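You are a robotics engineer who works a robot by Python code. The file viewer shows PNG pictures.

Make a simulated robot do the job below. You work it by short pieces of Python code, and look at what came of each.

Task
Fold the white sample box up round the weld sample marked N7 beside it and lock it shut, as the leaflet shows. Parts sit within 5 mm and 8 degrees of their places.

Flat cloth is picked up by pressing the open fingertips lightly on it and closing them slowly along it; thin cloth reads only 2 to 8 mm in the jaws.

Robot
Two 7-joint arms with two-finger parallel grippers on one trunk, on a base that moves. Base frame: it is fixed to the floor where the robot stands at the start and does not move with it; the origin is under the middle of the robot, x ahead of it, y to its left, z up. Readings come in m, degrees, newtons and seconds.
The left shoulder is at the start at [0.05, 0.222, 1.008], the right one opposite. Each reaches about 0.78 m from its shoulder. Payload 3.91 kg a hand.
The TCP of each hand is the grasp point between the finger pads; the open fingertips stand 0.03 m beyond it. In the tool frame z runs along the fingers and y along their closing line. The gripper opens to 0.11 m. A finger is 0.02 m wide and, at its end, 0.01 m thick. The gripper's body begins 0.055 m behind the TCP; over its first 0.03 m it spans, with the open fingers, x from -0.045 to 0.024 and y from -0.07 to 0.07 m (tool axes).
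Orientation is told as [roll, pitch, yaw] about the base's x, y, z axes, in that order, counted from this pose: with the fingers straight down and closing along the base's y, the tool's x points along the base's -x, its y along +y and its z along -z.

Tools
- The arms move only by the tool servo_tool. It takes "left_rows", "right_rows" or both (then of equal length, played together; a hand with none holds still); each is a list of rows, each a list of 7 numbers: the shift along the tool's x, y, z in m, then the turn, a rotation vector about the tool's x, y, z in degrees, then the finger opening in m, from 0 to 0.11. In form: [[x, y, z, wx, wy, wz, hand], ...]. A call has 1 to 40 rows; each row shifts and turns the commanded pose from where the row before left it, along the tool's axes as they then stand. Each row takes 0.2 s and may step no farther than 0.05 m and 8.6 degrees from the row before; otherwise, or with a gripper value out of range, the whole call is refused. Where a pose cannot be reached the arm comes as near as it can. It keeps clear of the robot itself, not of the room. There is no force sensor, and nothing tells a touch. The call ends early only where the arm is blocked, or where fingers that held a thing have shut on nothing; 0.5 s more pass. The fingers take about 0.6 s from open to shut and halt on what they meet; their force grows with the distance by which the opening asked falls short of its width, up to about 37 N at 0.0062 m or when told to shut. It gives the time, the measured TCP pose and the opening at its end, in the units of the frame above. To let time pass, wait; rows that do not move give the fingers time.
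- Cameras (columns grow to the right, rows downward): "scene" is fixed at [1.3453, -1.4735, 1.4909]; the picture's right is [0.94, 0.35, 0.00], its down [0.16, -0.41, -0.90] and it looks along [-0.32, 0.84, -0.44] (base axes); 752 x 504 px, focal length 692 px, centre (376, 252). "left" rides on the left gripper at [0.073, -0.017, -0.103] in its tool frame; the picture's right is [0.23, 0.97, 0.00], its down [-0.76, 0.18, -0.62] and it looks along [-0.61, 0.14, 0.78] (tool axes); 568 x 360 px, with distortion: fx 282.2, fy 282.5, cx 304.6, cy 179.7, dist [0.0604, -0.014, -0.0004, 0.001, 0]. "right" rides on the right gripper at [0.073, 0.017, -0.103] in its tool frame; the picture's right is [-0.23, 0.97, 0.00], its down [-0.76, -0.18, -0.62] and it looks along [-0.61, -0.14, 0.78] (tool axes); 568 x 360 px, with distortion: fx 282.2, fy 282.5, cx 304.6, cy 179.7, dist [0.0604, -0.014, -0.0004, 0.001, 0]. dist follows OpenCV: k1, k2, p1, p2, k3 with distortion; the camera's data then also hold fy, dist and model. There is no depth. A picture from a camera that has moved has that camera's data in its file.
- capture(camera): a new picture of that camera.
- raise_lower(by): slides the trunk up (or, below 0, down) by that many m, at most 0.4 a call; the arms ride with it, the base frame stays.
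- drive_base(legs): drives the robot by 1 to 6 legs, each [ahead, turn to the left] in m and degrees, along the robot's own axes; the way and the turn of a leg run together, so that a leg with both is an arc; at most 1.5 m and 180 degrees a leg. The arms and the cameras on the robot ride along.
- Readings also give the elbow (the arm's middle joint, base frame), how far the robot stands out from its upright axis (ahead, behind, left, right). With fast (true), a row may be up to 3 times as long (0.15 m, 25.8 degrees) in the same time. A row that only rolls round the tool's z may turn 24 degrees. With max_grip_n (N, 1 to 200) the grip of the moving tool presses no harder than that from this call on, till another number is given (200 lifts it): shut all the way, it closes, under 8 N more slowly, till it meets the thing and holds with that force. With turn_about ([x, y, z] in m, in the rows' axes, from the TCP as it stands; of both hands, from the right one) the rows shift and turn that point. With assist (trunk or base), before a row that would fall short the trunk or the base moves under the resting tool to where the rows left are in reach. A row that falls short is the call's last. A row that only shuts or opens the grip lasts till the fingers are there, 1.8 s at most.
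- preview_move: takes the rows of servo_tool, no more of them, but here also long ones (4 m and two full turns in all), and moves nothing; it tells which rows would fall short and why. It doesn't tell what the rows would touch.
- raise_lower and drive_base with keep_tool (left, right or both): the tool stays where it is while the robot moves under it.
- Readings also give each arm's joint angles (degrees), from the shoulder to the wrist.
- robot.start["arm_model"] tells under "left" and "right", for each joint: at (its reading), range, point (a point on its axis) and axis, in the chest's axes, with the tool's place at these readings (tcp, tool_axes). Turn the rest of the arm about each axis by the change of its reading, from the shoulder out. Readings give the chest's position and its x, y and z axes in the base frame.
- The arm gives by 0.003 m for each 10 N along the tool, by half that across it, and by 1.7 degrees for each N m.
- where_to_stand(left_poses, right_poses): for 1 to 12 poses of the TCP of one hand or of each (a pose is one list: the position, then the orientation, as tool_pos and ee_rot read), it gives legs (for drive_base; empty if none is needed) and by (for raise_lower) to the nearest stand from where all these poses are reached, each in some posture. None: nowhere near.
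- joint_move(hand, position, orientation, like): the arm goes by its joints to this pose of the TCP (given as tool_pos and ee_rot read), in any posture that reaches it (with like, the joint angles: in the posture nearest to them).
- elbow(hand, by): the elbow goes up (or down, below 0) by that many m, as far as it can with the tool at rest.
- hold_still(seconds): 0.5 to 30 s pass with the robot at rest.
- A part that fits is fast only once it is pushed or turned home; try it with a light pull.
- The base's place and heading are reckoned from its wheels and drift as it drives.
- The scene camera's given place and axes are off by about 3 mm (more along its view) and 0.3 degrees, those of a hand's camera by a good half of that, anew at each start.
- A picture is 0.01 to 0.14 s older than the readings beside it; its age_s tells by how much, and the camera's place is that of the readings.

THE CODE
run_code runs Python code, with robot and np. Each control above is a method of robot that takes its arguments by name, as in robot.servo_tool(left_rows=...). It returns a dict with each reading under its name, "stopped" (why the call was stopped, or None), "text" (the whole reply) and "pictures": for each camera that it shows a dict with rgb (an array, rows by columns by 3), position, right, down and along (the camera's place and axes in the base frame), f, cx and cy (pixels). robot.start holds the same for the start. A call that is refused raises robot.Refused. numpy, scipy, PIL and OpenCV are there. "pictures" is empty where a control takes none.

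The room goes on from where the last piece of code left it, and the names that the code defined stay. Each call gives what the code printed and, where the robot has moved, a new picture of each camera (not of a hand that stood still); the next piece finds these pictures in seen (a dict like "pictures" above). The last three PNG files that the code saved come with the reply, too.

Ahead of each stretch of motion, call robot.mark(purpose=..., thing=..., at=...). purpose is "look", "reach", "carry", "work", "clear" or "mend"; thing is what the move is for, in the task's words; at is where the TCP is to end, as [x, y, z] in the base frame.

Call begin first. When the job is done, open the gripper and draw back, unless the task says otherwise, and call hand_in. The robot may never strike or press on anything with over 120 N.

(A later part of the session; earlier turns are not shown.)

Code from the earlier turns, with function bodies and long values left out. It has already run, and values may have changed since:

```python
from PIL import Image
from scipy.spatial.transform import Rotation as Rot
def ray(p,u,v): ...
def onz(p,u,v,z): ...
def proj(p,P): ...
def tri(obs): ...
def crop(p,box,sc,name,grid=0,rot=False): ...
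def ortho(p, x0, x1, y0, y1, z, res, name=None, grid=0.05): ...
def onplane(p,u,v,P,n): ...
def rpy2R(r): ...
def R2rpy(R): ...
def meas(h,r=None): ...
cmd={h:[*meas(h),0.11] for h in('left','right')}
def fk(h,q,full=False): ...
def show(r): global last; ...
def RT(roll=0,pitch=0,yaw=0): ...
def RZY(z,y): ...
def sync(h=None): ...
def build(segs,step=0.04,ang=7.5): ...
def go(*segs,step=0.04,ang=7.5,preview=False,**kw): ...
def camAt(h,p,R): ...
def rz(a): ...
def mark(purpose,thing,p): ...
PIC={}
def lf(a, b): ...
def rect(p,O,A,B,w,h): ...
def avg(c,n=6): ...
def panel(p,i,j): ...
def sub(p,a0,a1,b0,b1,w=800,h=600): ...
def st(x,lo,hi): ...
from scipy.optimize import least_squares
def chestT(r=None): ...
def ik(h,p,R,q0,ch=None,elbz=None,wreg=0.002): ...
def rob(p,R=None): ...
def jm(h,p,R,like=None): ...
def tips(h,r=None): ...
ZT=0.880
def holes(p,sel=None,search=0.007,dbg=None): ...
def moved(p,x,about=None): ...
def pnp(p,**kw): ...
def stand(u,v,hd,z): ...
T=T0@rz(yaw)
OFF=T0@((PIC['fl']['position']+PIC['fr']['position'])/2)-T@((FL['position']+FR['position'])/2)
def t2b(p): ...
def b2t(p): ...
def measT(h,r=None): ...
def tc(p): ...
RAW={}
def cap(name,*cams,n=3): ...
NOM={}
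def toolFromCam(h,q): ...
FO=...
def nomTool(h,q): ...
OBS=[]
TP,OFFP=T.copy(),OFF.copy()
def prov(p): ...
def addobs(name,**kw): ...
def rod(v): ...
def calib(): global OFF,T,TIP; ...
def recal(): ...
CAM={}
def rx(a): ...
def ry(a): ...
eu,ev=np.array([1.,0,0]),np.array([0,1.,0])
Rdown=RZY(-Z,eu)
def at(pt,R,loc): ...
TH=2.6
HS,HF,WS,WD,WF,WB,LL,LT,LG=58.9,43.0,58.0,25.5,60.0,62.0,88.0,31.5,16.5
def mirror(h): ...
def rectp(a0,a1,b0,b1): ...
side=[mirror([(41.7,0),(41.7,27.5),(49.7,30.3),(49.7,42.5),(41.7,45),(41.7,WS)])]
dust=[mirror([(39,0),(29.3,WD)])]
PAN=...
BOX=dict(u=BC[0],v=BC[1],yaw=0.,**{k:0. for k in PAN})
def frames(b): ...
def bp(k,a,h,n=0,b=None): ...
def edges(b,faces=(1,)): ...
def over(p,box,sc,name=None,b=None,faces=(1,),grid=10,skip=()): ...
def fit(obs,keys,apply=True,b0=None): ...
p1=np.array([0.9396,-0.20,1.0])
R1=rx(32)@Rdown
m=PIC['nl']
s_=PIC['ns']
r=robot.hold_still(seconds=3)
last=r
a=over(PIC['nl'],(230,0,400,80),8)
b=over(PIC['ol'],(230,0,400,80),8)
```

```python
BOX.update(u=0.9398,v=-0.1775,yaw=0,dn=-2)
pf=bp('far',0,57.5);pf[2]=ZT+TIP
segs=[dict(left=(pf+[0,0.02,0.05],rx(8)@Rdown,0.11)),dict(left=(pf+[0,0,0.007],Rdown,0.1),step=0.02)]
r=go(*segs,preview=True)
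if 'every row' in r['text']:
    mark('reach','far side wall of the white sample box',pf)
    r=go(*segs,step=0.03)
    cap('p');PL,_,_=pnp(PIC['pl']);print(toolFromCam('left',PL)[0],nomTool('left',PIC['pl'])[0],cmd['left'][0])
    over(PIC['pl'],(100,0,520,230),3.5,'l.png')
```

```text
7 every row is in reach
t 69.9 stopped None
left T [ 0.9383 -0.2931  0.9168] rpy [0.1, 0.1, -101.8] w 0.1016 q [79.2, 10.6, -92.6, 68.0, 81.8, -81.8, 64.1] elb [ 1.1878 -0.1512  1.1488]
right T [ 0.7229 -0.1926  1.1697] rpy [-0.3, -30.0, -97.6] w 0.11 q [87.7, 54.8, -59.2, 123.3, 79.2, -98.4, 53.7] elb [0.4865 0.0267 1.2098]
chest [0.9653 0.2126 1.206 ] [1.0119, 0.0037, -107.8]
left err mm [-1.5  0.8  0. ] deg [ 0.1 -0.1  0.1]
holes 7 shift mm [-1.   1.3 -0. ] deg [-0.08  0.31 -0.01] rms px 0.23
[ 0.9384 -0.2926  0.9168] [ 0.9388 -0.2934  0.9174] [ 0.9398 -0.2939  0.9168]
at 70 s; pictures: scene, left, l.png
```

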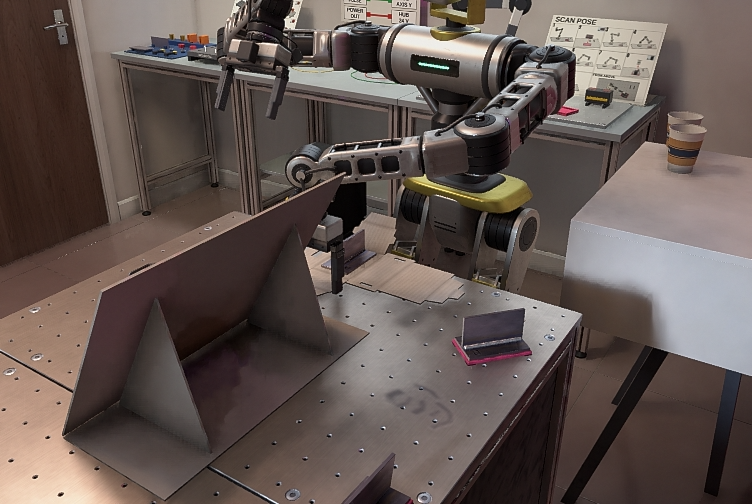

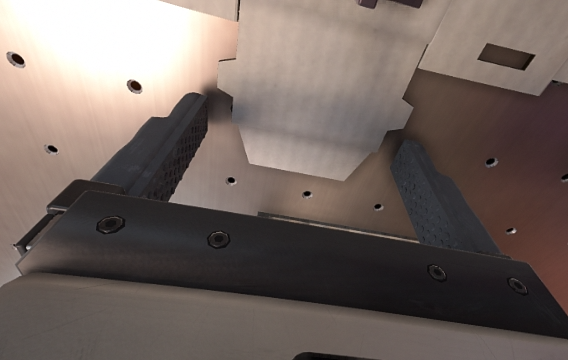

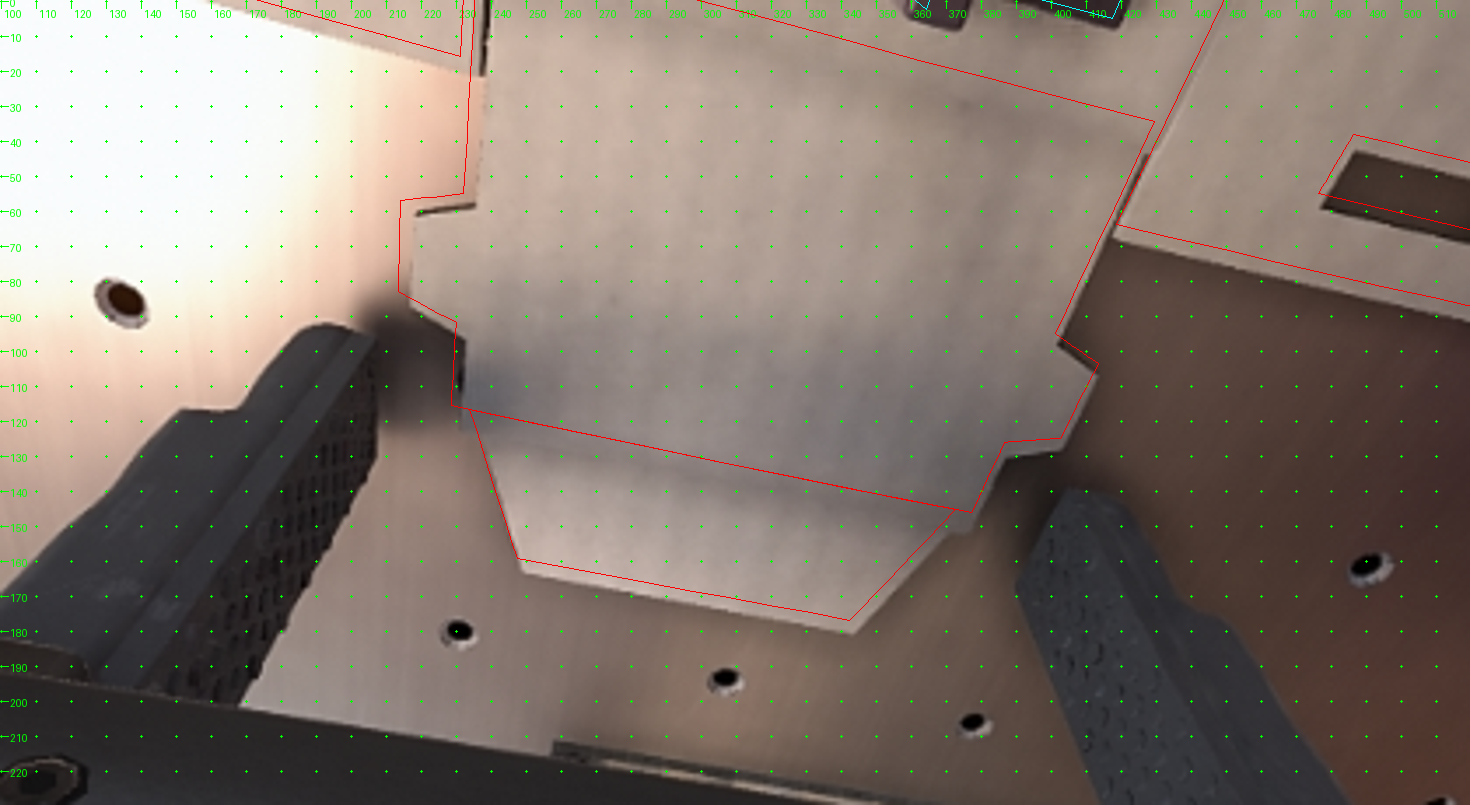

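```python
addobs('pl')
BOX.update(u=0.9406,v=-0.1787)
pf=cmd['left'][0]+[0.0018,-0.0012,-0.0074]
mark('reach','far side wall of the white sample box',pf)
r=go(dict(left=(pf,None,0.092),step=0.004),dict(left=(None,None,0.07)),max_grip_n=20)
cap('q','left')
if 0.076<last['left_gripper_width']<0.086:
    hf=np.array([pf[0],BOX['v']-0.0602,ZT+0.0005])
    segs=[dict(left=(hf+rx(-a)@(pf-hf),rx(-a)@Rdown)) for a in[2,6,11,17,23,29,35,41,47,52,56,59]]
    mark('work','far side wall of the white sample box',segs[-1]['left'][0])
    r=go(*segs);BOX['far']=59
cap('r');over(PIC['rl'],(100,0,520,230),3.5,'l.png');over(PIC['rs'],(290,180,470,310),8,'s.png')
```

```text
holes 7 shift mm [-1.   1.3 -0. ] deg [-0.08  0.31 -0.01] rms px 0.23
t 71.5 stopped None
left T [ 0.9409 -0.294   0.9093] rpy [0.1, 0.1, -101.8] w 0.0811 q [78.5, 10.7, -92.8, 67.6, 81.3, -81.1, 63.7] elb [ 1.1877 -0.1537  1.1451]
right T [ 0.7228 -0.1927  1.1696] rpy [-0.3, -30.0, -97.6] w 0.11 q [87.7, 54.8, -59.2, 123.3, 79.2, -98.4, 53.7] elb [0.4865 0.0267 1.2098]
chest [0.9653 0.2126 1.206 ] [1.0119, 0.0037, -107.8]
left err mm [-0.7  1.1 -0.1] deg [ 0.1 -0.1  0.1]
t 74.9 stopped None
left T [ 0.9415 -0.2415  0.9437] rpy [0.0, -58.6, -101.9] w 0.081 q [80.8, 12.8, -114.6, 110.9, 17.2, -94.6, 118.0] elb [ 1.2002 -0.1515  1.1519]
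right T [ 0.7228 -0.1927  1.1696] rpy [-0.3, -30.0, -97.6] w 0.11 q [87.7, 54.9, -59.3, 123.3, 79.2, -98.4, 53.7] elb [0.4865 0.0267 1.2098]
chest [0.9652 0.2126 1.2061] [1.0119, 0.0038, -107.8]
left err mm [-0.1  1.6  0.2] deg [ 0.4  0.  -0. ]
at 75 s; pictures: scene, left, l.png, s.png
```

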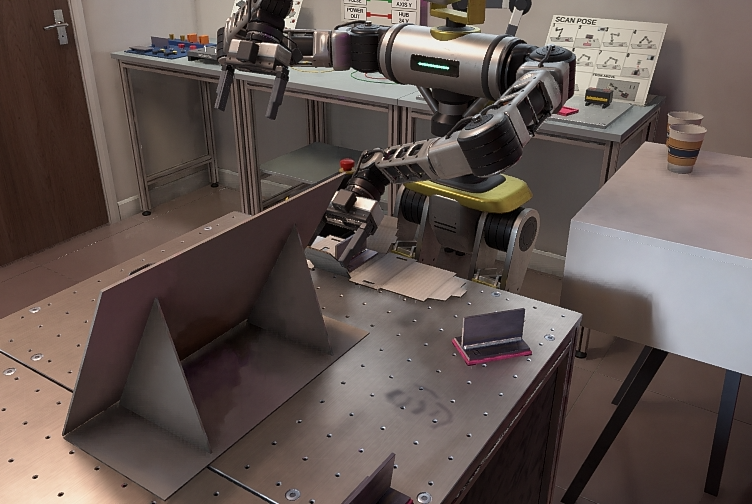

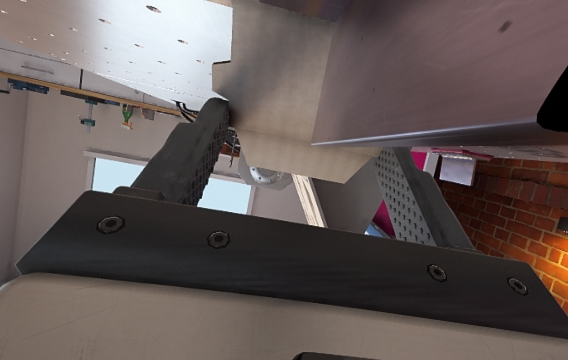

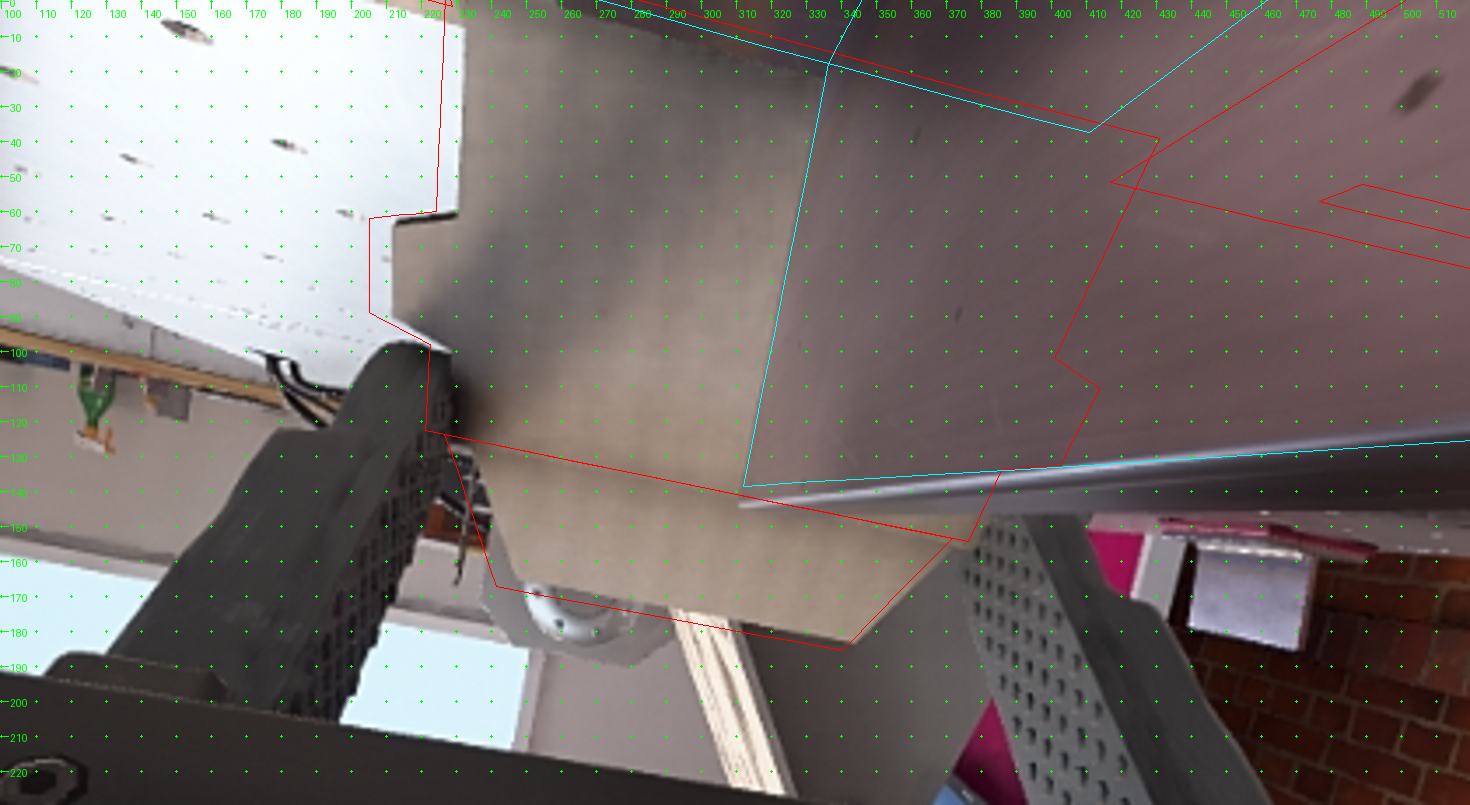

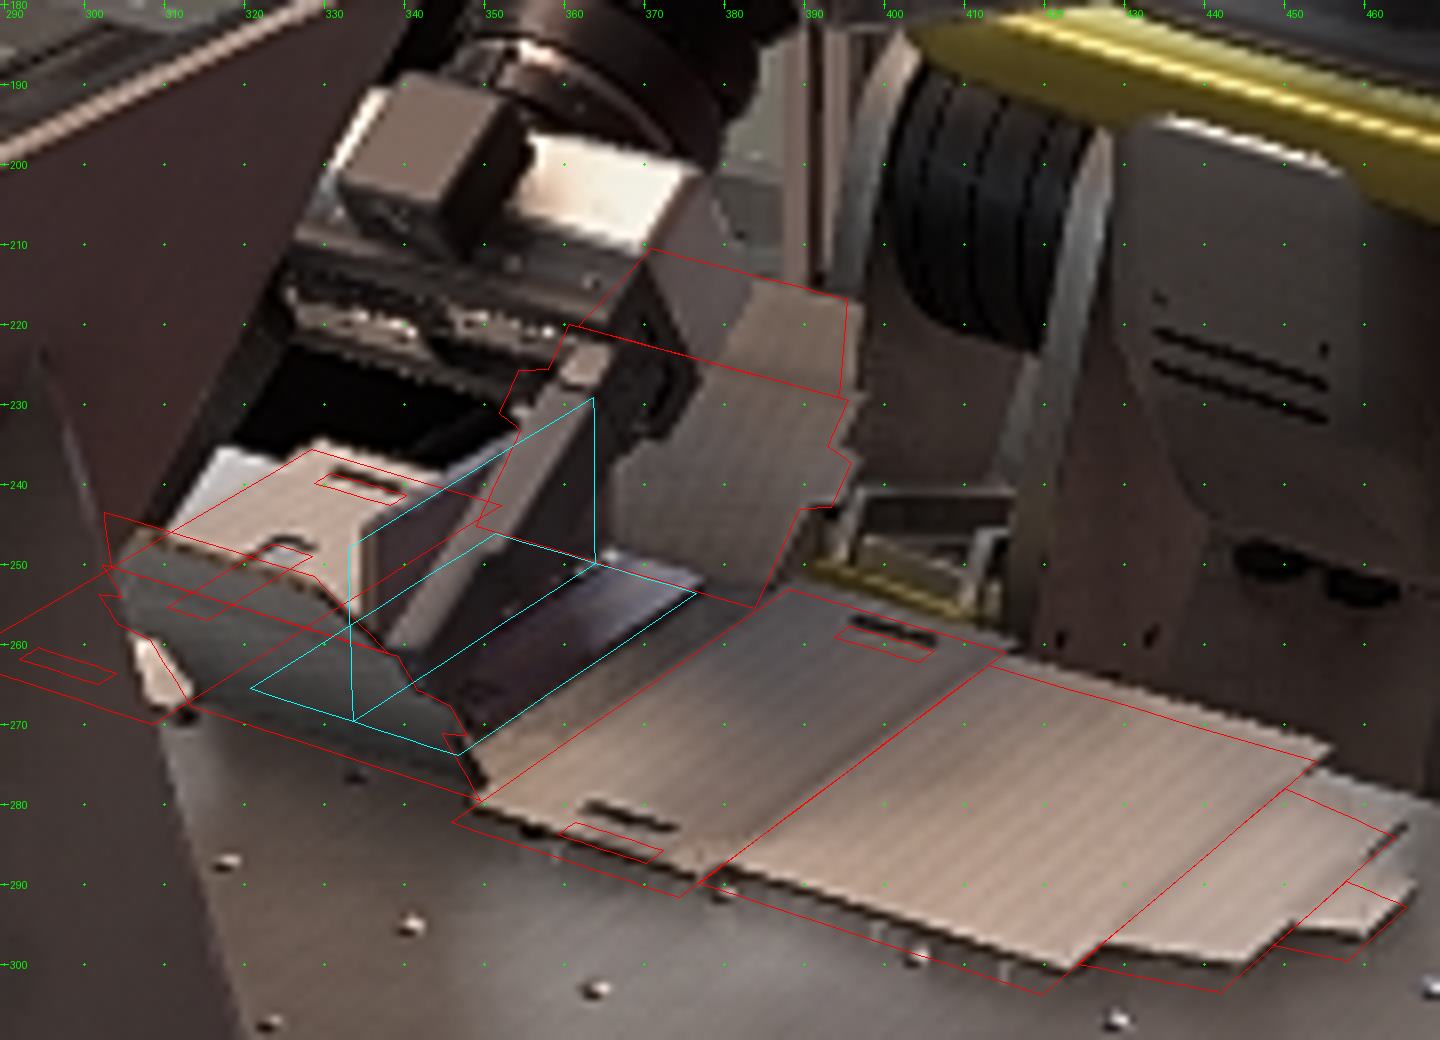

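```python
def lean(L,psi,spin=0):
    "hand leaning L deg from upright toward azimuth psi, camera underneath; spin about its own axis"
    return rz(psi-90)@rx(-L)@Rdown@rz(spin)
p0,Rl0=cmd['left'][:2]
segs=[dict(left=(None,None,0.11)),dict(left=(p0+[0.005,0.0,0.045],lean(50,88))),dict(left=([1.02,-0.19,1.05],lean(42,55)))]
r=go(*segs,preview=True)
if 'every row' in r['text']:
    mark('clear','far side wall of the white sample box',[1.02,-0.19,1.05])
    r=go(*segs,step=0.03)
    mark('reach','near side wall of the white sample box',[1.06,-0.11,1.05])
    r=robot.drive_base(legs=[[-0.07,6]]);show(r);sync()
    cap('s');over(PIC['ss'],(290,180,470,310),8,'s.png')
```

```text
8 every row is in reach
t 77.2 stopped None
left T [ 1.0207 -0.1892  1.0517] rpy [-0.2, -42.2, -136.9] w 0.11 q [102.3, 50.8, -107.0, 139.0, 48.9, -60.7, 72.5] elb [ 1.3775 -0.0771  1.2452]
right T [ 0.7227 -0.1927  1.1695] rpy [-0.2, -30.0, -97.6] w 0.11 q [87.4, 54.9, -59.2, 123.4, 79.0, -98.3, 53.7] elb [0.4865 0.0267 1.2098]
chest [0.9659 0.2137 1.2074] [1.0119, 0.0037, -107.8]
left err mm [0.7 0.8 1.7] deg [-0.1  0.3 -0.1]
t 78.7 stopped None
left T [ 1.0685 -0.1117  1.0521] rpy [-0.1, -42.1, -130.6] w 0.11 q [102.3, 50.8, -106.9, 139.0, 48.9, -60.9, 72.6] elb [1.411  0.0347 1.247 ]
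right T [ 0.7703 -0.1484  1.1705] rpy [-0.3, -29.9, -91.4] w 0.11 q [87.4, 54.9, -59.2, 123.4, 79.0, -98.3, 53.7] elb [0.5122 0.0491 1.2113]
chest [0.9683 0.2832 1.2081] [1.0302, 0.0678, -101.6]
at 79 s; pictures: scene, right, left, s.png
```

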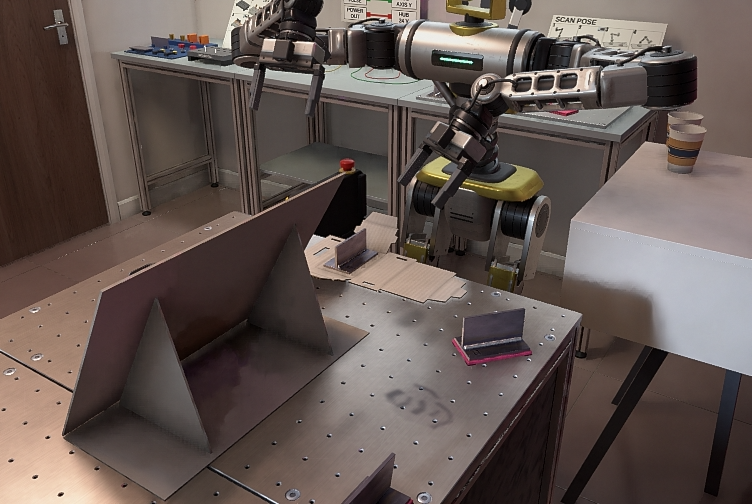

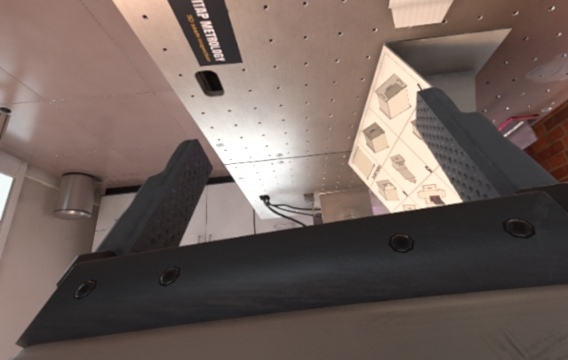

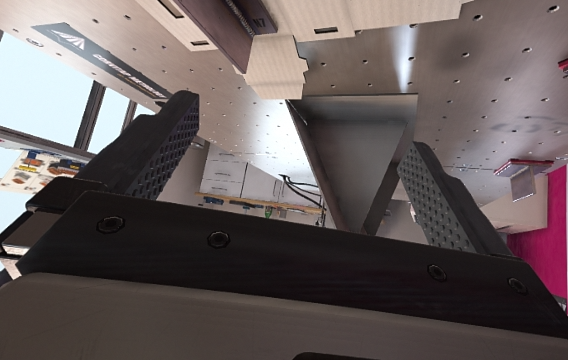

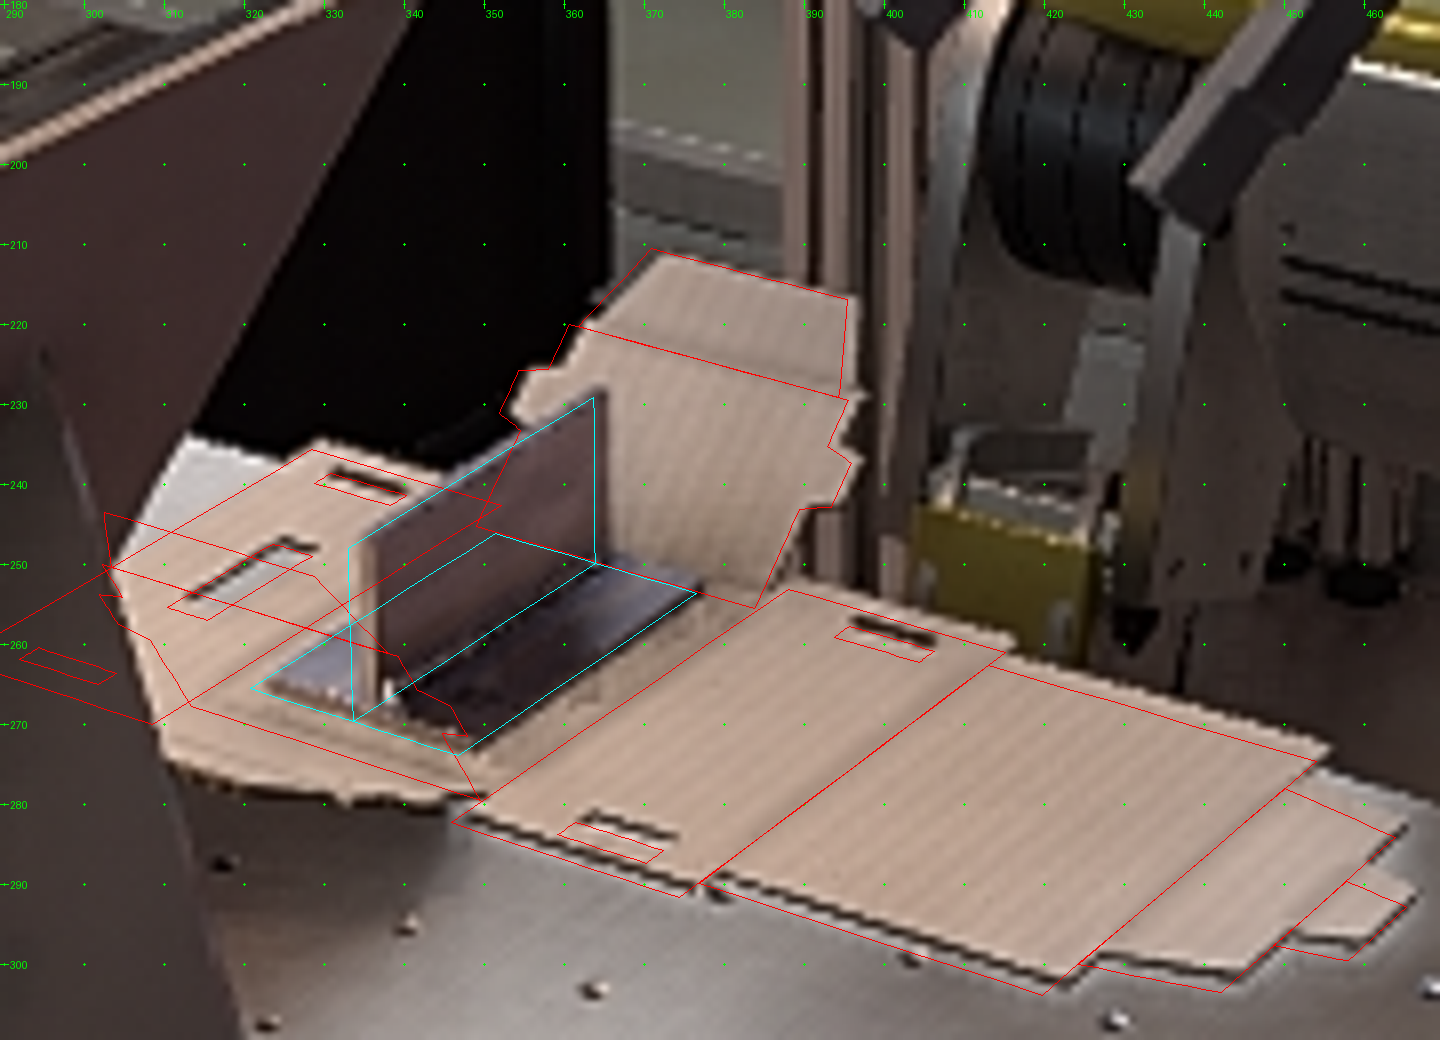

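```python
OBS=[(3 if o[0]==0 else o[0],)+o[1:] for o in OBS];NG=4
def calib():
    global T,OFF,TIP
    def setcam(x):
        for i,h in enumerate(('left','right')):
            m=x[6*i:6*i+6];CAM[h]={k:(NOM[h][k]+m[:3] if k=='position' else rod(m[3:])@NOM[h][k]) for k in NOM[h]}
    ctr=np.array([0.95,-0.2,ZT]);N0=18+3*NG
    def f(x):
        setcam(x);e=[]
        for i in(0,6): e+=[*(x[i:i+3]/0.0018),*(x[i+3:i+6]/np.radians(0.2))]
        zt,hw,gp=x[12:15];e+=[zt/0.001,hw/0.001,gp/0.0005]
        for h,w,sy,sx,uv in FO: e+=list((proj(camAt(h,np.zeros(3),np.eye(3)),[sx*(0.0095+hw),sy*(w/2+gp),0.03+zt])[0]-uv)/0.4)
        e+=[x[16]/0.001,x[17]/0.001]
        for k,(g,h,(p,R),G,uv) in enumerate(OBS):
            b=x[18+3*g:21+3*g];n=x[N0+6*k:N0+6+6*k];B=rod([x[16],x[17],b[2]])
            P=ctr+B@(p-ctr)+[b[0],b[1],x[15]]+n[:3];RR=rod(n[3:])@B@R
            d=(proj(camAt(h,P,RR),G)-uv).ravel()/0.35
            e+=[*(d/(1+(d/2)**2)**0.4),*(n[:3]/0.0005),*(n[3:]/np.radians(0.1))]
        return np.array(e)
    s=least_squares(f,np.zeros(N0+6*len(OBS)),x_scale=0.001);x=s.x;setcam(x)
    print('mountL',(x[:6]*1000).round(1),'mountR',(x[6:12]*1000).round(1),'tip,hw,gap',(x[12:15]*1000).round(1),'z,rx,ry',(x[15:18]*1000).round(1),'xy yaw',(x[18:21]*1000).round(1),'cost',round(s.cost),len(s.fun))
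    B=rod([x[16],x[17],x[20]]);d=np.array([x[18],x[19],x[15]])
    T=TP@B.T;OFF=OFFP+TP@(ctr-B.T@(ctr+d));TIP=0.03+x[12]
addobs('sl');addobs('sr');recal()
def fixpic(n):
    w=RAW[n];h=w['h'];p1,R1=nomTool(h,tc(w['pic']));p2,R2=b2t(w['meas'][0]),T.T@w['meas'][1]
    p,R=(p1+p2)/2,Rot.from_matrix([R1,R2]).mean().as_matrix();q=camAt(h,p,R);q['rgb']=w['pic']['rgb'];q['tool']=(p,R);PIC[n]=q
_cap=cap
def cap(name,*cams,n=3):
    _cap(name,*cams,n=n)
    for c in cams or('left','right'):
        if c!='scene': fixpic(name+c[0])
for n in RAW: fixpic(n)
c=camAt('left',np.zeros(3),np.eye(3))
for uv in[(265.8,109),(253,105.5),(244,110),(237,131.5),(225,132),(216,160),(198,198)]: print((onplane(c,*uv,[0.0095,0,0],eu)*1000+[0,22.5,0]).round(1))
for uv in[(87,191),(15,266)]: print((onplane(c,*uv,[0.024,0,0],eu)*1000).round(1))
SL,_,_=pnp(PIC['sl']);PL,_,_=pnp(PIC['pl'])
for uv in[(238.7,21),(235.5,57.5),(218.3,60),(216.7,87),(232.5,96.5),(231,119.5),(248.7,163),(343,181),(370,151),(377,151.5),(387,130),(403,128),(413,106),(401.5,98),(428,44),(417,67.5),(486,43),(476.5,59)]: print(((onz(PL,*uv,ZT+0.0024)-[BOX['u'],BOX['v'],ZT])*1000).round(1)[:2],end=' ')
```

```text
holes 55 shift mm [-2.4  1.7  0.6] deg [0.04 0.07 0.08] rms px 0.3
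holes 52 shift mm [ 2.  -3.5 -3.5] deg [-0.2   0.24 -0.05] rms px 0.34
mountL [ 0.5 -0.8  0.1  3.8 -1.3 -1.3] mountR [-1.7  0.1  3.1  2.6 -2.  -0.2] tip,hw,gap [ 0.5 -0.1  0.8] z,rx,ry [ 0.  -0.7  0.3] xy yaw [-0.7  1.9  4.1] cost 207 921
[ 9.5 -0.7 30.2]
[ 9.5 -7.2 30.9]
[  9.5 -10.6  24. ]
[  9.5 -10.    3.4]
[  9.5 -14.5   1. ]
[  9.5 -13.3 -18.9]
[  9.5 -13.6 -39.2]
[ 24.  -53.4 -56.9]
[ 24.  -53.5 -75. ]
holes 57 shift mm [-1.   0.1  0.5] deg [ 0.02 -0.12  0.02] rms px 0.3
holes 7 shift mm [ 0.3  0.1 -0.1] deg [-0.02  0.06 -0.29] rms px 0.28
[-42.4 -70.1] [-42.8 -85.1] [-50.4 -88.1] [ -50.8 -101. ] [ -42.9 -104. ] [ -42.9 -117. ] [ -30.8 -143.1] [  28.2 -143.3] [  36.4 -118.6] [  40.4 -118. ] [  40.3 -103.9] [  48.2 -100.8] [ 47.6 -88.2] [ 40.  -85.6] [ 40.4 -60.3] [ 40.5 -70.4] [ 64.7 -54.7] [ 64.8 -61.4]
at 79 s; pictures: none, as the robot has not moved
```

```python
from matplotlib.path import Path as MPath
```

```text
Traceback (most recent call last):
  File "code46", line 2, in <module>
    from matplotlib.path import Path as MPath
ModuleNotFoundError: No module named 'matplotlib'
at 79 s; pictures: none, as the robot has not moved
```

```python
WD=26.6
side[0]=mirror([(41.5,0),(41.5,27),(49.3,29.8),(49.3,42.6),(41.5,45.6),(41.5,59)]);dust[0]=mirror([(38,0),(29.4,WD)])
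def boxpts(x,y,z,s):
    g=[np.linspace(a,b,max(2,int(np.ceil(abs(b-a)/s))+1)) for a,b in(x,y,z)]
    P=np.stack(np.meshgrid(*g,indexing='ij'),-1);m=np.ones(P.shape[:3],bool);m[1:-1,1:-1,1:-1]=False
    return P[m]
def handparts(h,w):
    w=w*500;o={}
    for s,n in((1,'f+'),(-1,'f-')):
        P=np.vstack([boxpts((-9.5,9.5),(w,w+10),(2,26),2),boxpts((-9.5,9.5),(w,w+7),(26,30),2),boxpts((-10,10),(w,w+14),(-55,2),2.5)]);P[:,1]*=s;o[n]=P
    b=max(56,w+15);s=-1 if h=='left' else 1
    o['body']=np.vstack([boxpts((-25,24),(-b,b),(-95,-55),5),boxpts((-45,-25),(-20,20),(-100,-58),5)])
    o['cam']=boxpts((66,100),(s*19-16,s*19+16),(-132,-95),5)
    a=np.linspace(0,2*np.pi,32);o['wrist']=np.array([[r*np.cos(t),r*np.sin(t),z] for t in a for r,z in[(38,-100),(38,-120),(40,-140),(48,-160),(52,-190),(48,-215),(25,-232)]])
    return {k:v/1000 for k,v in o.items()}
def sdpoly(P,poly):
    A=np.array(poly,float);B=np.roll(A,-1,0);d=np.full(len(P),1e9);ins=np.zeros(len(P),bool)
    for a,b in zip(A,B):
        e=b-a;t=np.clip((P-a)@e/(e@e),0,1);d=np.minimum(d,np.linalg.norm(P-a-t[:,None]*e,axis=1))
        if a[1]!=b[1]: ins^=((a[1]>P[:,1])!=(b[1]>P[:,1]))&(P[:,0]<a[0]+(P[:,1]-a[1])*e[0]/e[1])
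    return np.where(ins,-d,d)
def sdbox(P,lo,hi):
    q=np.maximum(np.array(lo)-P,P-np.array(hi));return np.linalg.norm(np.maximum(q,0),axis=1)+np.minimum(q.max(1),0)
def dists(P,b):
    F=frames(b);o={}
    for k in PAN:
        L=(P-F[k][0])@F[k][1]*1000;d2=sdpoly(L[:,:2],PAN[k][3][0]);dn=np.abs(L[:,2])-TH/2
        o[k]=np.hypot(np.maximum(d2,0),np.maximum(dn,0))+np.minimum(np.maximum(d2,dn),0)
    L=(P-F['base'][0])@F['base'][1]*1000
    o['sample']=np.minimum(sdbox(L,(-30,-50,1),(30,50,5.3)),sdbox(L,(-2.3,-50,1),(2.3,50,50.5)))
    o['table']=sdbox(P,(0.574,-2,0),(1.374,-0.115,ZT))*1000
    o['pendant']=sdbox(P,(0.63,-0.11,0.7),(0.735,0.22,0.95))*1000
    L=(P-[0.918,0,ZT])@ry(30);o['leaflet']=sdbox(L,(-0.003,-0.8,0),(0.004,-0.361,0.306))*1000
    return o
def clr(h,p,R,w,b=None,lim=12):
    out={}
    for n,P in handparts(h,w).items():
        for k,d in dists(np.array(p)+P@R.T,b or BOX).items():
            if d.min()<lim: out[n+':'+k]=round(float(d.min()),1)
    return out
from scipy.spatial import cKDTree
def hh(l,r):
    A=np.vstack(list(handparts('left',l[2]).values()))@l[1].T+l[0];B=np.vstack(list(handparts('right',r[2]).values()))@r[1].T+r[0]
    return round(float(cKDTree(A).query(B)[0].min()*1000),1)
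s_=PIC['ss'];BOX['far']=18
fit([(s_,'lid',63,88,1.3,422.5,301.7),(s_,'lid',-63,88,1.3,456.5,272.5),(s_,'back',-71,62,1.3,417,259.5),(s_,'front',71,60,1.3,329.5,234.3),(s_,'base',0,-50,50.3,335.7,247.3),(s_,'base',0,50,50.3,364.8,228),(s_,'near',41.5,59,1.3,397.6,228.3),(s_,'dn',29.4,WD,1.3,396.7,217),(s_,'dn',-29.4,WD,1.3,372.3,210.5)],['u','v','yaw','near','dn'])
over(SL,(180,0,400,120),7,'l.png')
```

```text
{'u': 0.9407, 'v': -0.1729, 'yaw': 1.0, 'near': 39.7, 'dn': -0.9} res [ 0.6  0.1 -0.7  0.1 -0.3 -0.1 -0.3  0.6 -0.4 -0.3  0.3  0.  -0.3  0.3
  0.7 -0.6  0.4 -0.2]
at 79 s; pictures: l.png
```

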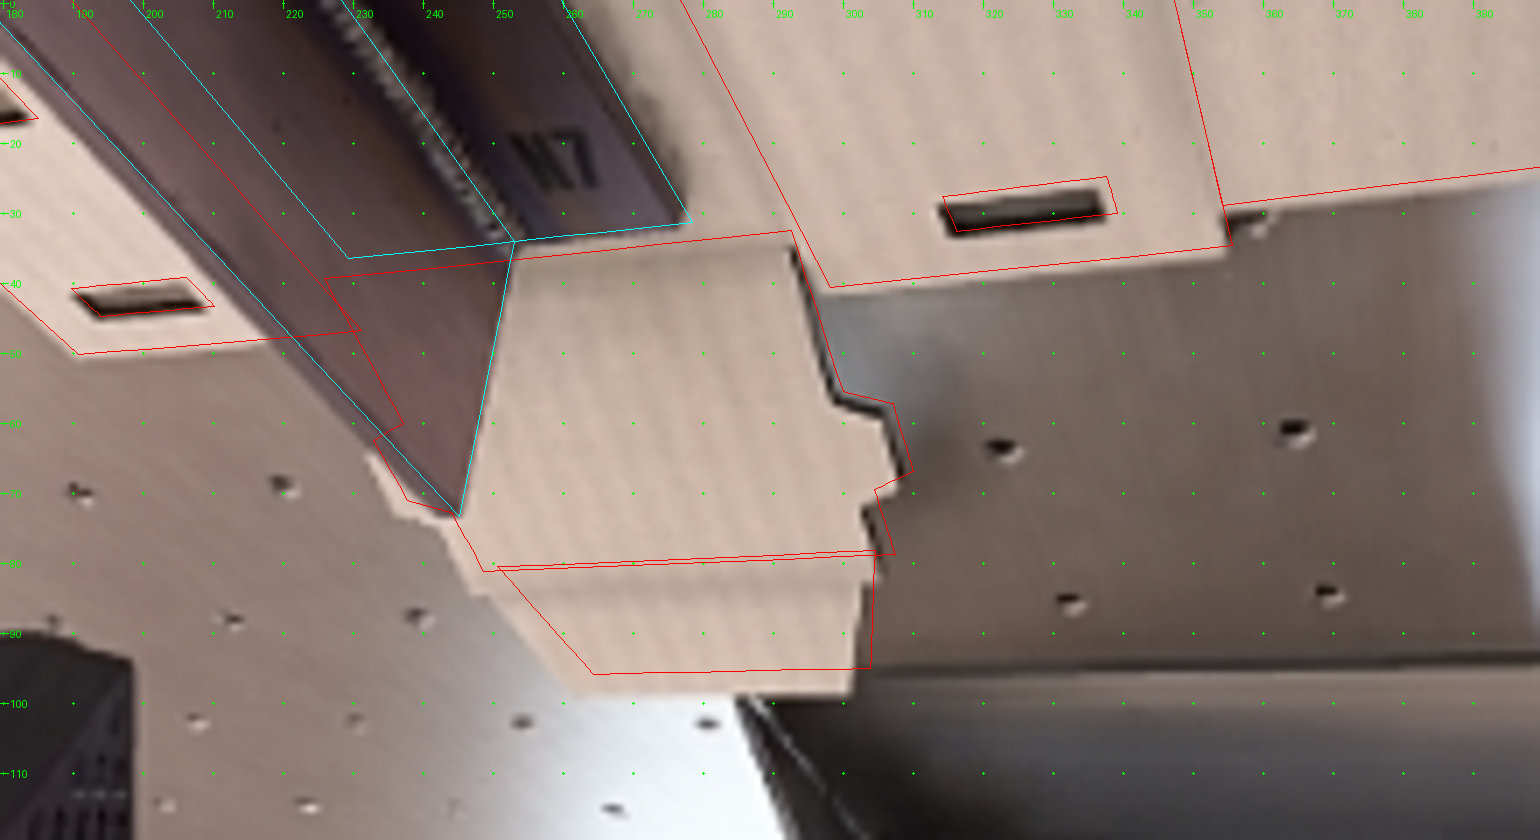

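```python
BOX.update(u=0.940,v=-0.1742,yaw=0.6,far=19.5,near=40.5,dn=0)
def B(u,v,z): return np.array([BOX['u'],BOX['v'],ZT])+rz(BOX['yaw'])@np.array([u,v,z])/1000
def Bi(p): return (rz(-BOX['yaw'])@(np.array(p)-[BOX['u'],BOX['v'],ZT])*1000).round(1)
def BR(R): return rz(BOX['yaw'])@R
def bx(**k): return {**BOX,**k}
def hookR(th,u,roll,dz=15,off=0):
    t=np.radians(th);R=BR(rx(roll)@lean(15,180))
    return (at(B(u,-58.9-84.6*np.cos(t)-1.3*np.sin(t)+off+dz*np.tan(np.radians(roll)),1.3+84.6*np.sin(t)-dz),R,[0,-0.055,0.03]),R,0.11)
def pushL(th,n,h=48,u=14):
    R=BR(lean(48,38));b=bx(near=th)
    return (at(bp('near',u,h,n,b),R,[0,0,0.03]),R,0.0)
plan=[(19.5,-16,2,16,-6,40.5,-32),(22,-16,2,16.5,0,42,-24),(28,-16,3,16,0,46,-21),(35,-16,4,16,0,51,-18),(43,-16,5,16,0,57,-15),(51,-15,7,15,0,63,-13),(59,-13,9,15,0,69,-12),(67,-9,11,14,0,75,-11.5),(75,-4,12,13,0,82,-11),(83,1,12,13,0,89,-11),(91,4,12,13,0,95.5,-11)]
PL_=[]
ql,qr=last['left_joint angles'],last['right_joint angles']
for tf,u,ro,dz,off,tn,n in plan:
    Rr_=hookR(tf,u,ro,dz,off);Ll=pushL(tn,n);b=bx(far=tf-(3 if tf>40 else 0),df=10 if tf>40 else 0,near=tn);PL_.append(dict(left=Ll,right=Rr_))
    a=ik('left',*Ll[:2],ql);c=ik('right',*Rr_[:2],qr);ql,qr=a[0],c[0]
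    print(tf,tn,clr('right',*Rr_,b,8),clr('left',*Ll,b,8),hh(Ll,Rr_),a[1],c[1])
print(ql,qr)
appr=[dict(left=(np.array([1.07,-0.045,0.99]),BR(lean(45,45)),0.04),right=(B(-60,-60,170),BR(lean(15,150)),0.11),ramp=True),
      dict(left=(PL_[0]['left'][0]+[0.045,0.03,0.01],PL_[0]['left'][1],0.0),right=(PL_[0]['right'][0]+[-0.008,0,0.06],PL_[0]['right'][1])),dict(**PL_[0],step=0.02)]
def chk(segs,b=None,lim=6,**k):
    rows,poses,used=build(segs,**k)
    for i in range(len(rows['left'])):
        o={h:clr(h,*poses[h][i],b,lim) for h in used};d=hh(poses['left'][i],poses['right'][i])
        if any(o.values()) or d<15: print(i,o,d)
chk(appr,step=0.03)
r=go(*appr,*PL_[1:],preview=True)
```

```text
19.5 40.5 {'f+:sample': 4.5, 'f-:df': 6.0} {} 133.6 0.0 0.0
22 42 {'f+:sample': 4.5, 'f-:df': 0.0} {'f+:near': 5.1, 'f+:dn': 1.2, 'f-:dn': 7.0} 120.7 0.0 0.0
28 46 {'f+:sample': 4.5, 'f-:df': -0.0} {'f+:near': 3.9, 'f+:dn': -0.2, 'f-:dn': 6.4} 114.1 0.0 0.0
35 51 {'f+:sample': 4.5, 'f-:df': -0.0} {'f+:near': 2.0, 'f+:dn': -1.0, 'f-:dn': 6.4} 105.4 0.0 0.0
43 57 {'f+:sample': 5.6, 'f-:df': 0.2} {'f+:near': 0.0, 'f+:dn': -1.0, 'f-:near': 6.6, 'f-:dn': 6.7} 93.9 0.0 0.0
51 63 {'f-:df': 0.2} {'f+:near': -1.2, 'f+:dn': -0.6, 'f-:near': 5.0, 'f-:dn': 5.7} 83.0 0.0 0.0
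59 69 {'f-:df': 0.1} {'f+:near': -1.3, 'f+:dn': -0.6, 'f-:near': 4.5, 'f-:dn': 5.5} 72.5 0.0 0.0
67 75 {'f-:df': 0.2} {'f+:near': -1.2, 'f+:dn': -0.3, 'f-:near': 4.6, 'f-:dn': 5.8} 62.6 0.0 0.0
75 82 {'f-:df': -0.9} {'f+:near': -1.1, 'f+:dn': -0.1, 'f-:near': 4.8, 'f-:dn': 5.9} 52.2 0.0 0.0
83 89 {'f-:df': -1.3} {'f+:near': -0.4, 'f+:dn': 0.4, 'f-:near': 5.7, 'f-:dn': 6.4} 40.1 0.0 0.0
91 95.5 {'f+:dn': 7.7, 'f-:df': -1.3} {'f+:near': 0.7, 'f+:dn': 0.7, 'f-:near': 6.5, 'f-:dn': 7.0} 30.2 0.0 0.0
[  72.9   39.3 -102.   127.3   25.3  -47.6   58.6] [ 82.6  21.8 -85.7  79.3 101.1 -84.  -32.3]
14 {'right': {'f-:df': 5.4}, 'left': {}} 144.7
15 {'right': {'f+:sample': 4.5, 'f-:df': 6.0}, 'left': {}} 133.6
26 left hand would fall short: row 4, 5, 6, 7 (row 4: joint 4 at its end (1 is at the shoulder); short by 0.007 m and 1.0 degrees; another posture of the arm reaches the last pose; with assist the robot looks for a place from which the rows are in reach)
at 79 s; pictures: scene
```

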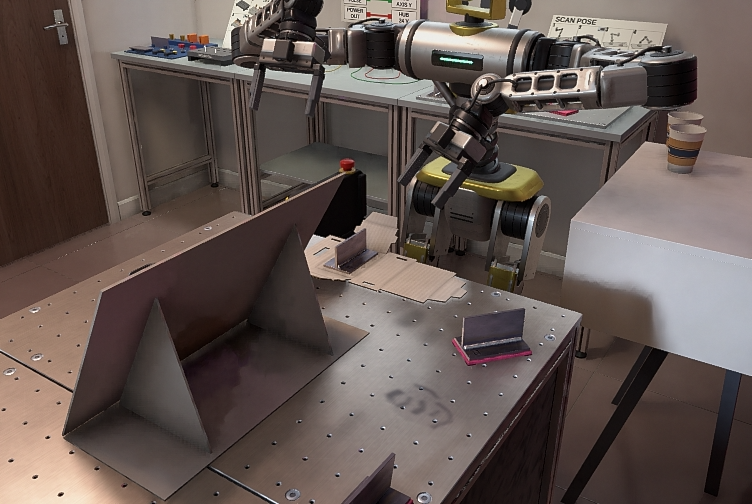

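```python
def pushL(th,n,h=48,u=8):
    R=BR(lean(54,52));b=bx(near=th)
    return (at(bp('near',u,h,n,b),R,[0,0,0.03]),R,0.0)
plan=[(19.5,-17,2,16,-6,40.5,-25),(22,-17,2,16.5,0,42,-16),(28,-17,3,16,0,46,-14.5),(35,-17,4,16,0,51,-13.5),(43,-17,5,16,0,57,-13),(51,-15,7,15,0,63,-13),(59,-13,9,15,0,69,-12.5),(67,-9,11,14,0,75,-12),(75,-4,12,13,0,82,-11.5),(83,1,12,13,0,89,-11),(91,4,12,13,0,95.5,-10.5)]
PL_=[]
for tf,u,ro,dz,off,tn,n in plan:
    Rr_=hookR(tf,u,ro,dz,off);Ll=pushL(tn,n);b=bx(near=tn);PL_.append(dict(left=Ll,right=Rr_))
    print(tn,clr('left',*Ll,b,5),hh(Ll,Rr_))
appr=[dict(left=(np.array([1.035,-0.075,0.955]),BR(lean(48,52)),0.02),right=(B(-60,-60,170),BR(lean(15,150)),0.11),ramp=True),
      dict(left=(PL_[0]['left'][0]+[0.045,0.003,0.002],PL_[0]['left'][1],0.0),right=(PL_[0]['right'][0]+[-0.008,0,0.05],PL_[0]['right'][1])),dict(**PL_[0],step=0.02)]
chk(appr,step=0.015)
r=go(*appr,*PL_[1:],preview=True)
if 'every row' in r['text']:
    mark('reach','side walls of the white sample box',PL_[0]['right'][0])
    r=go(*appr[:2],step=0.03,max_grip_n=200)
    cap('t');over(PIC['tr'],(100,0,568,230),3.3,'r.png');over(PIC['tl'],(100,0,568,230),3.3,'l.png')
```

```text
40.5 {} 129.2
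42 {'f+:near': 1.8, 'f+:dn': -0.5} 115.6
46 {'f+:near': 0.5, 'f+:dn': -0.5, 'f-:near': 4.7} 109.6
51 {'f+:near': -0.3, 'f+:dn': 0.3, 'f-:near': 3.9, 'f-:dn': 4.9} 101.8
57 {'f+:near': -0.5, 'f+:dn': 1.2, 'f-:near': 3.8} 92.2
63 {'f+:near': 0.0, 'f+:dn': 1.8, 'f-:near': 4.3} 82.9
69 {'f+:near': 0.1, 'f+:dn': 1.7, 'f-:near': 4.3} 73.1
75 {'f+:near': 0.3, 'f+:dn': 1.6, 'f-:near': 4.5} 63.5
82 {'f+:near': 0.5, 'f+:dn': 1.5, 'f-:near': 4.8} 53.1
89 {'f+:near': 0.9, 'f+:dn': 1.5} 42.0
95.5 {'f+:near': 1.3, 'f+:dn': 2.0} 31.4
20 {'right': {'f-:df': 5.3}, 'left': {}} 135.0
21 {'right': {'f+:sample': 5.5, 'f-:df': 6.0}, 'left': {}} 129.2
25 every row is in reach
t 81.6 stopped None
left T [ 1.0058 -0.0411  0.9113] rpy [0.1, -54.0, -139.6] w 0.0 q [66.0, 40.1, -117.0, 135.7, -10.7, -64.5, 88.1] elb [1.3698 0.0235 1.1037]
right T [ 0.9105 -0.2638  0.9736] rpy [2.0, -14.9, -11.8] w 0.11 q [75.2, 17.5, -73.0, 63.6, 84.0, -85.8, -46.8] elb [ 0.6767 -0.0491  1.1388]
chest [0.9677 0.2854 1.2082] [1.0303, 0.0681, -101.6]
right err mm [ 2.3  1.3 -0.9] deg [-0.1  0.1  0.2]
left err mm [-0.7 -0.9 -1.8] deg [-0.1 -0.  -0.1]
at 82 s; pictures: scene, right, left, r.png, l.png
```

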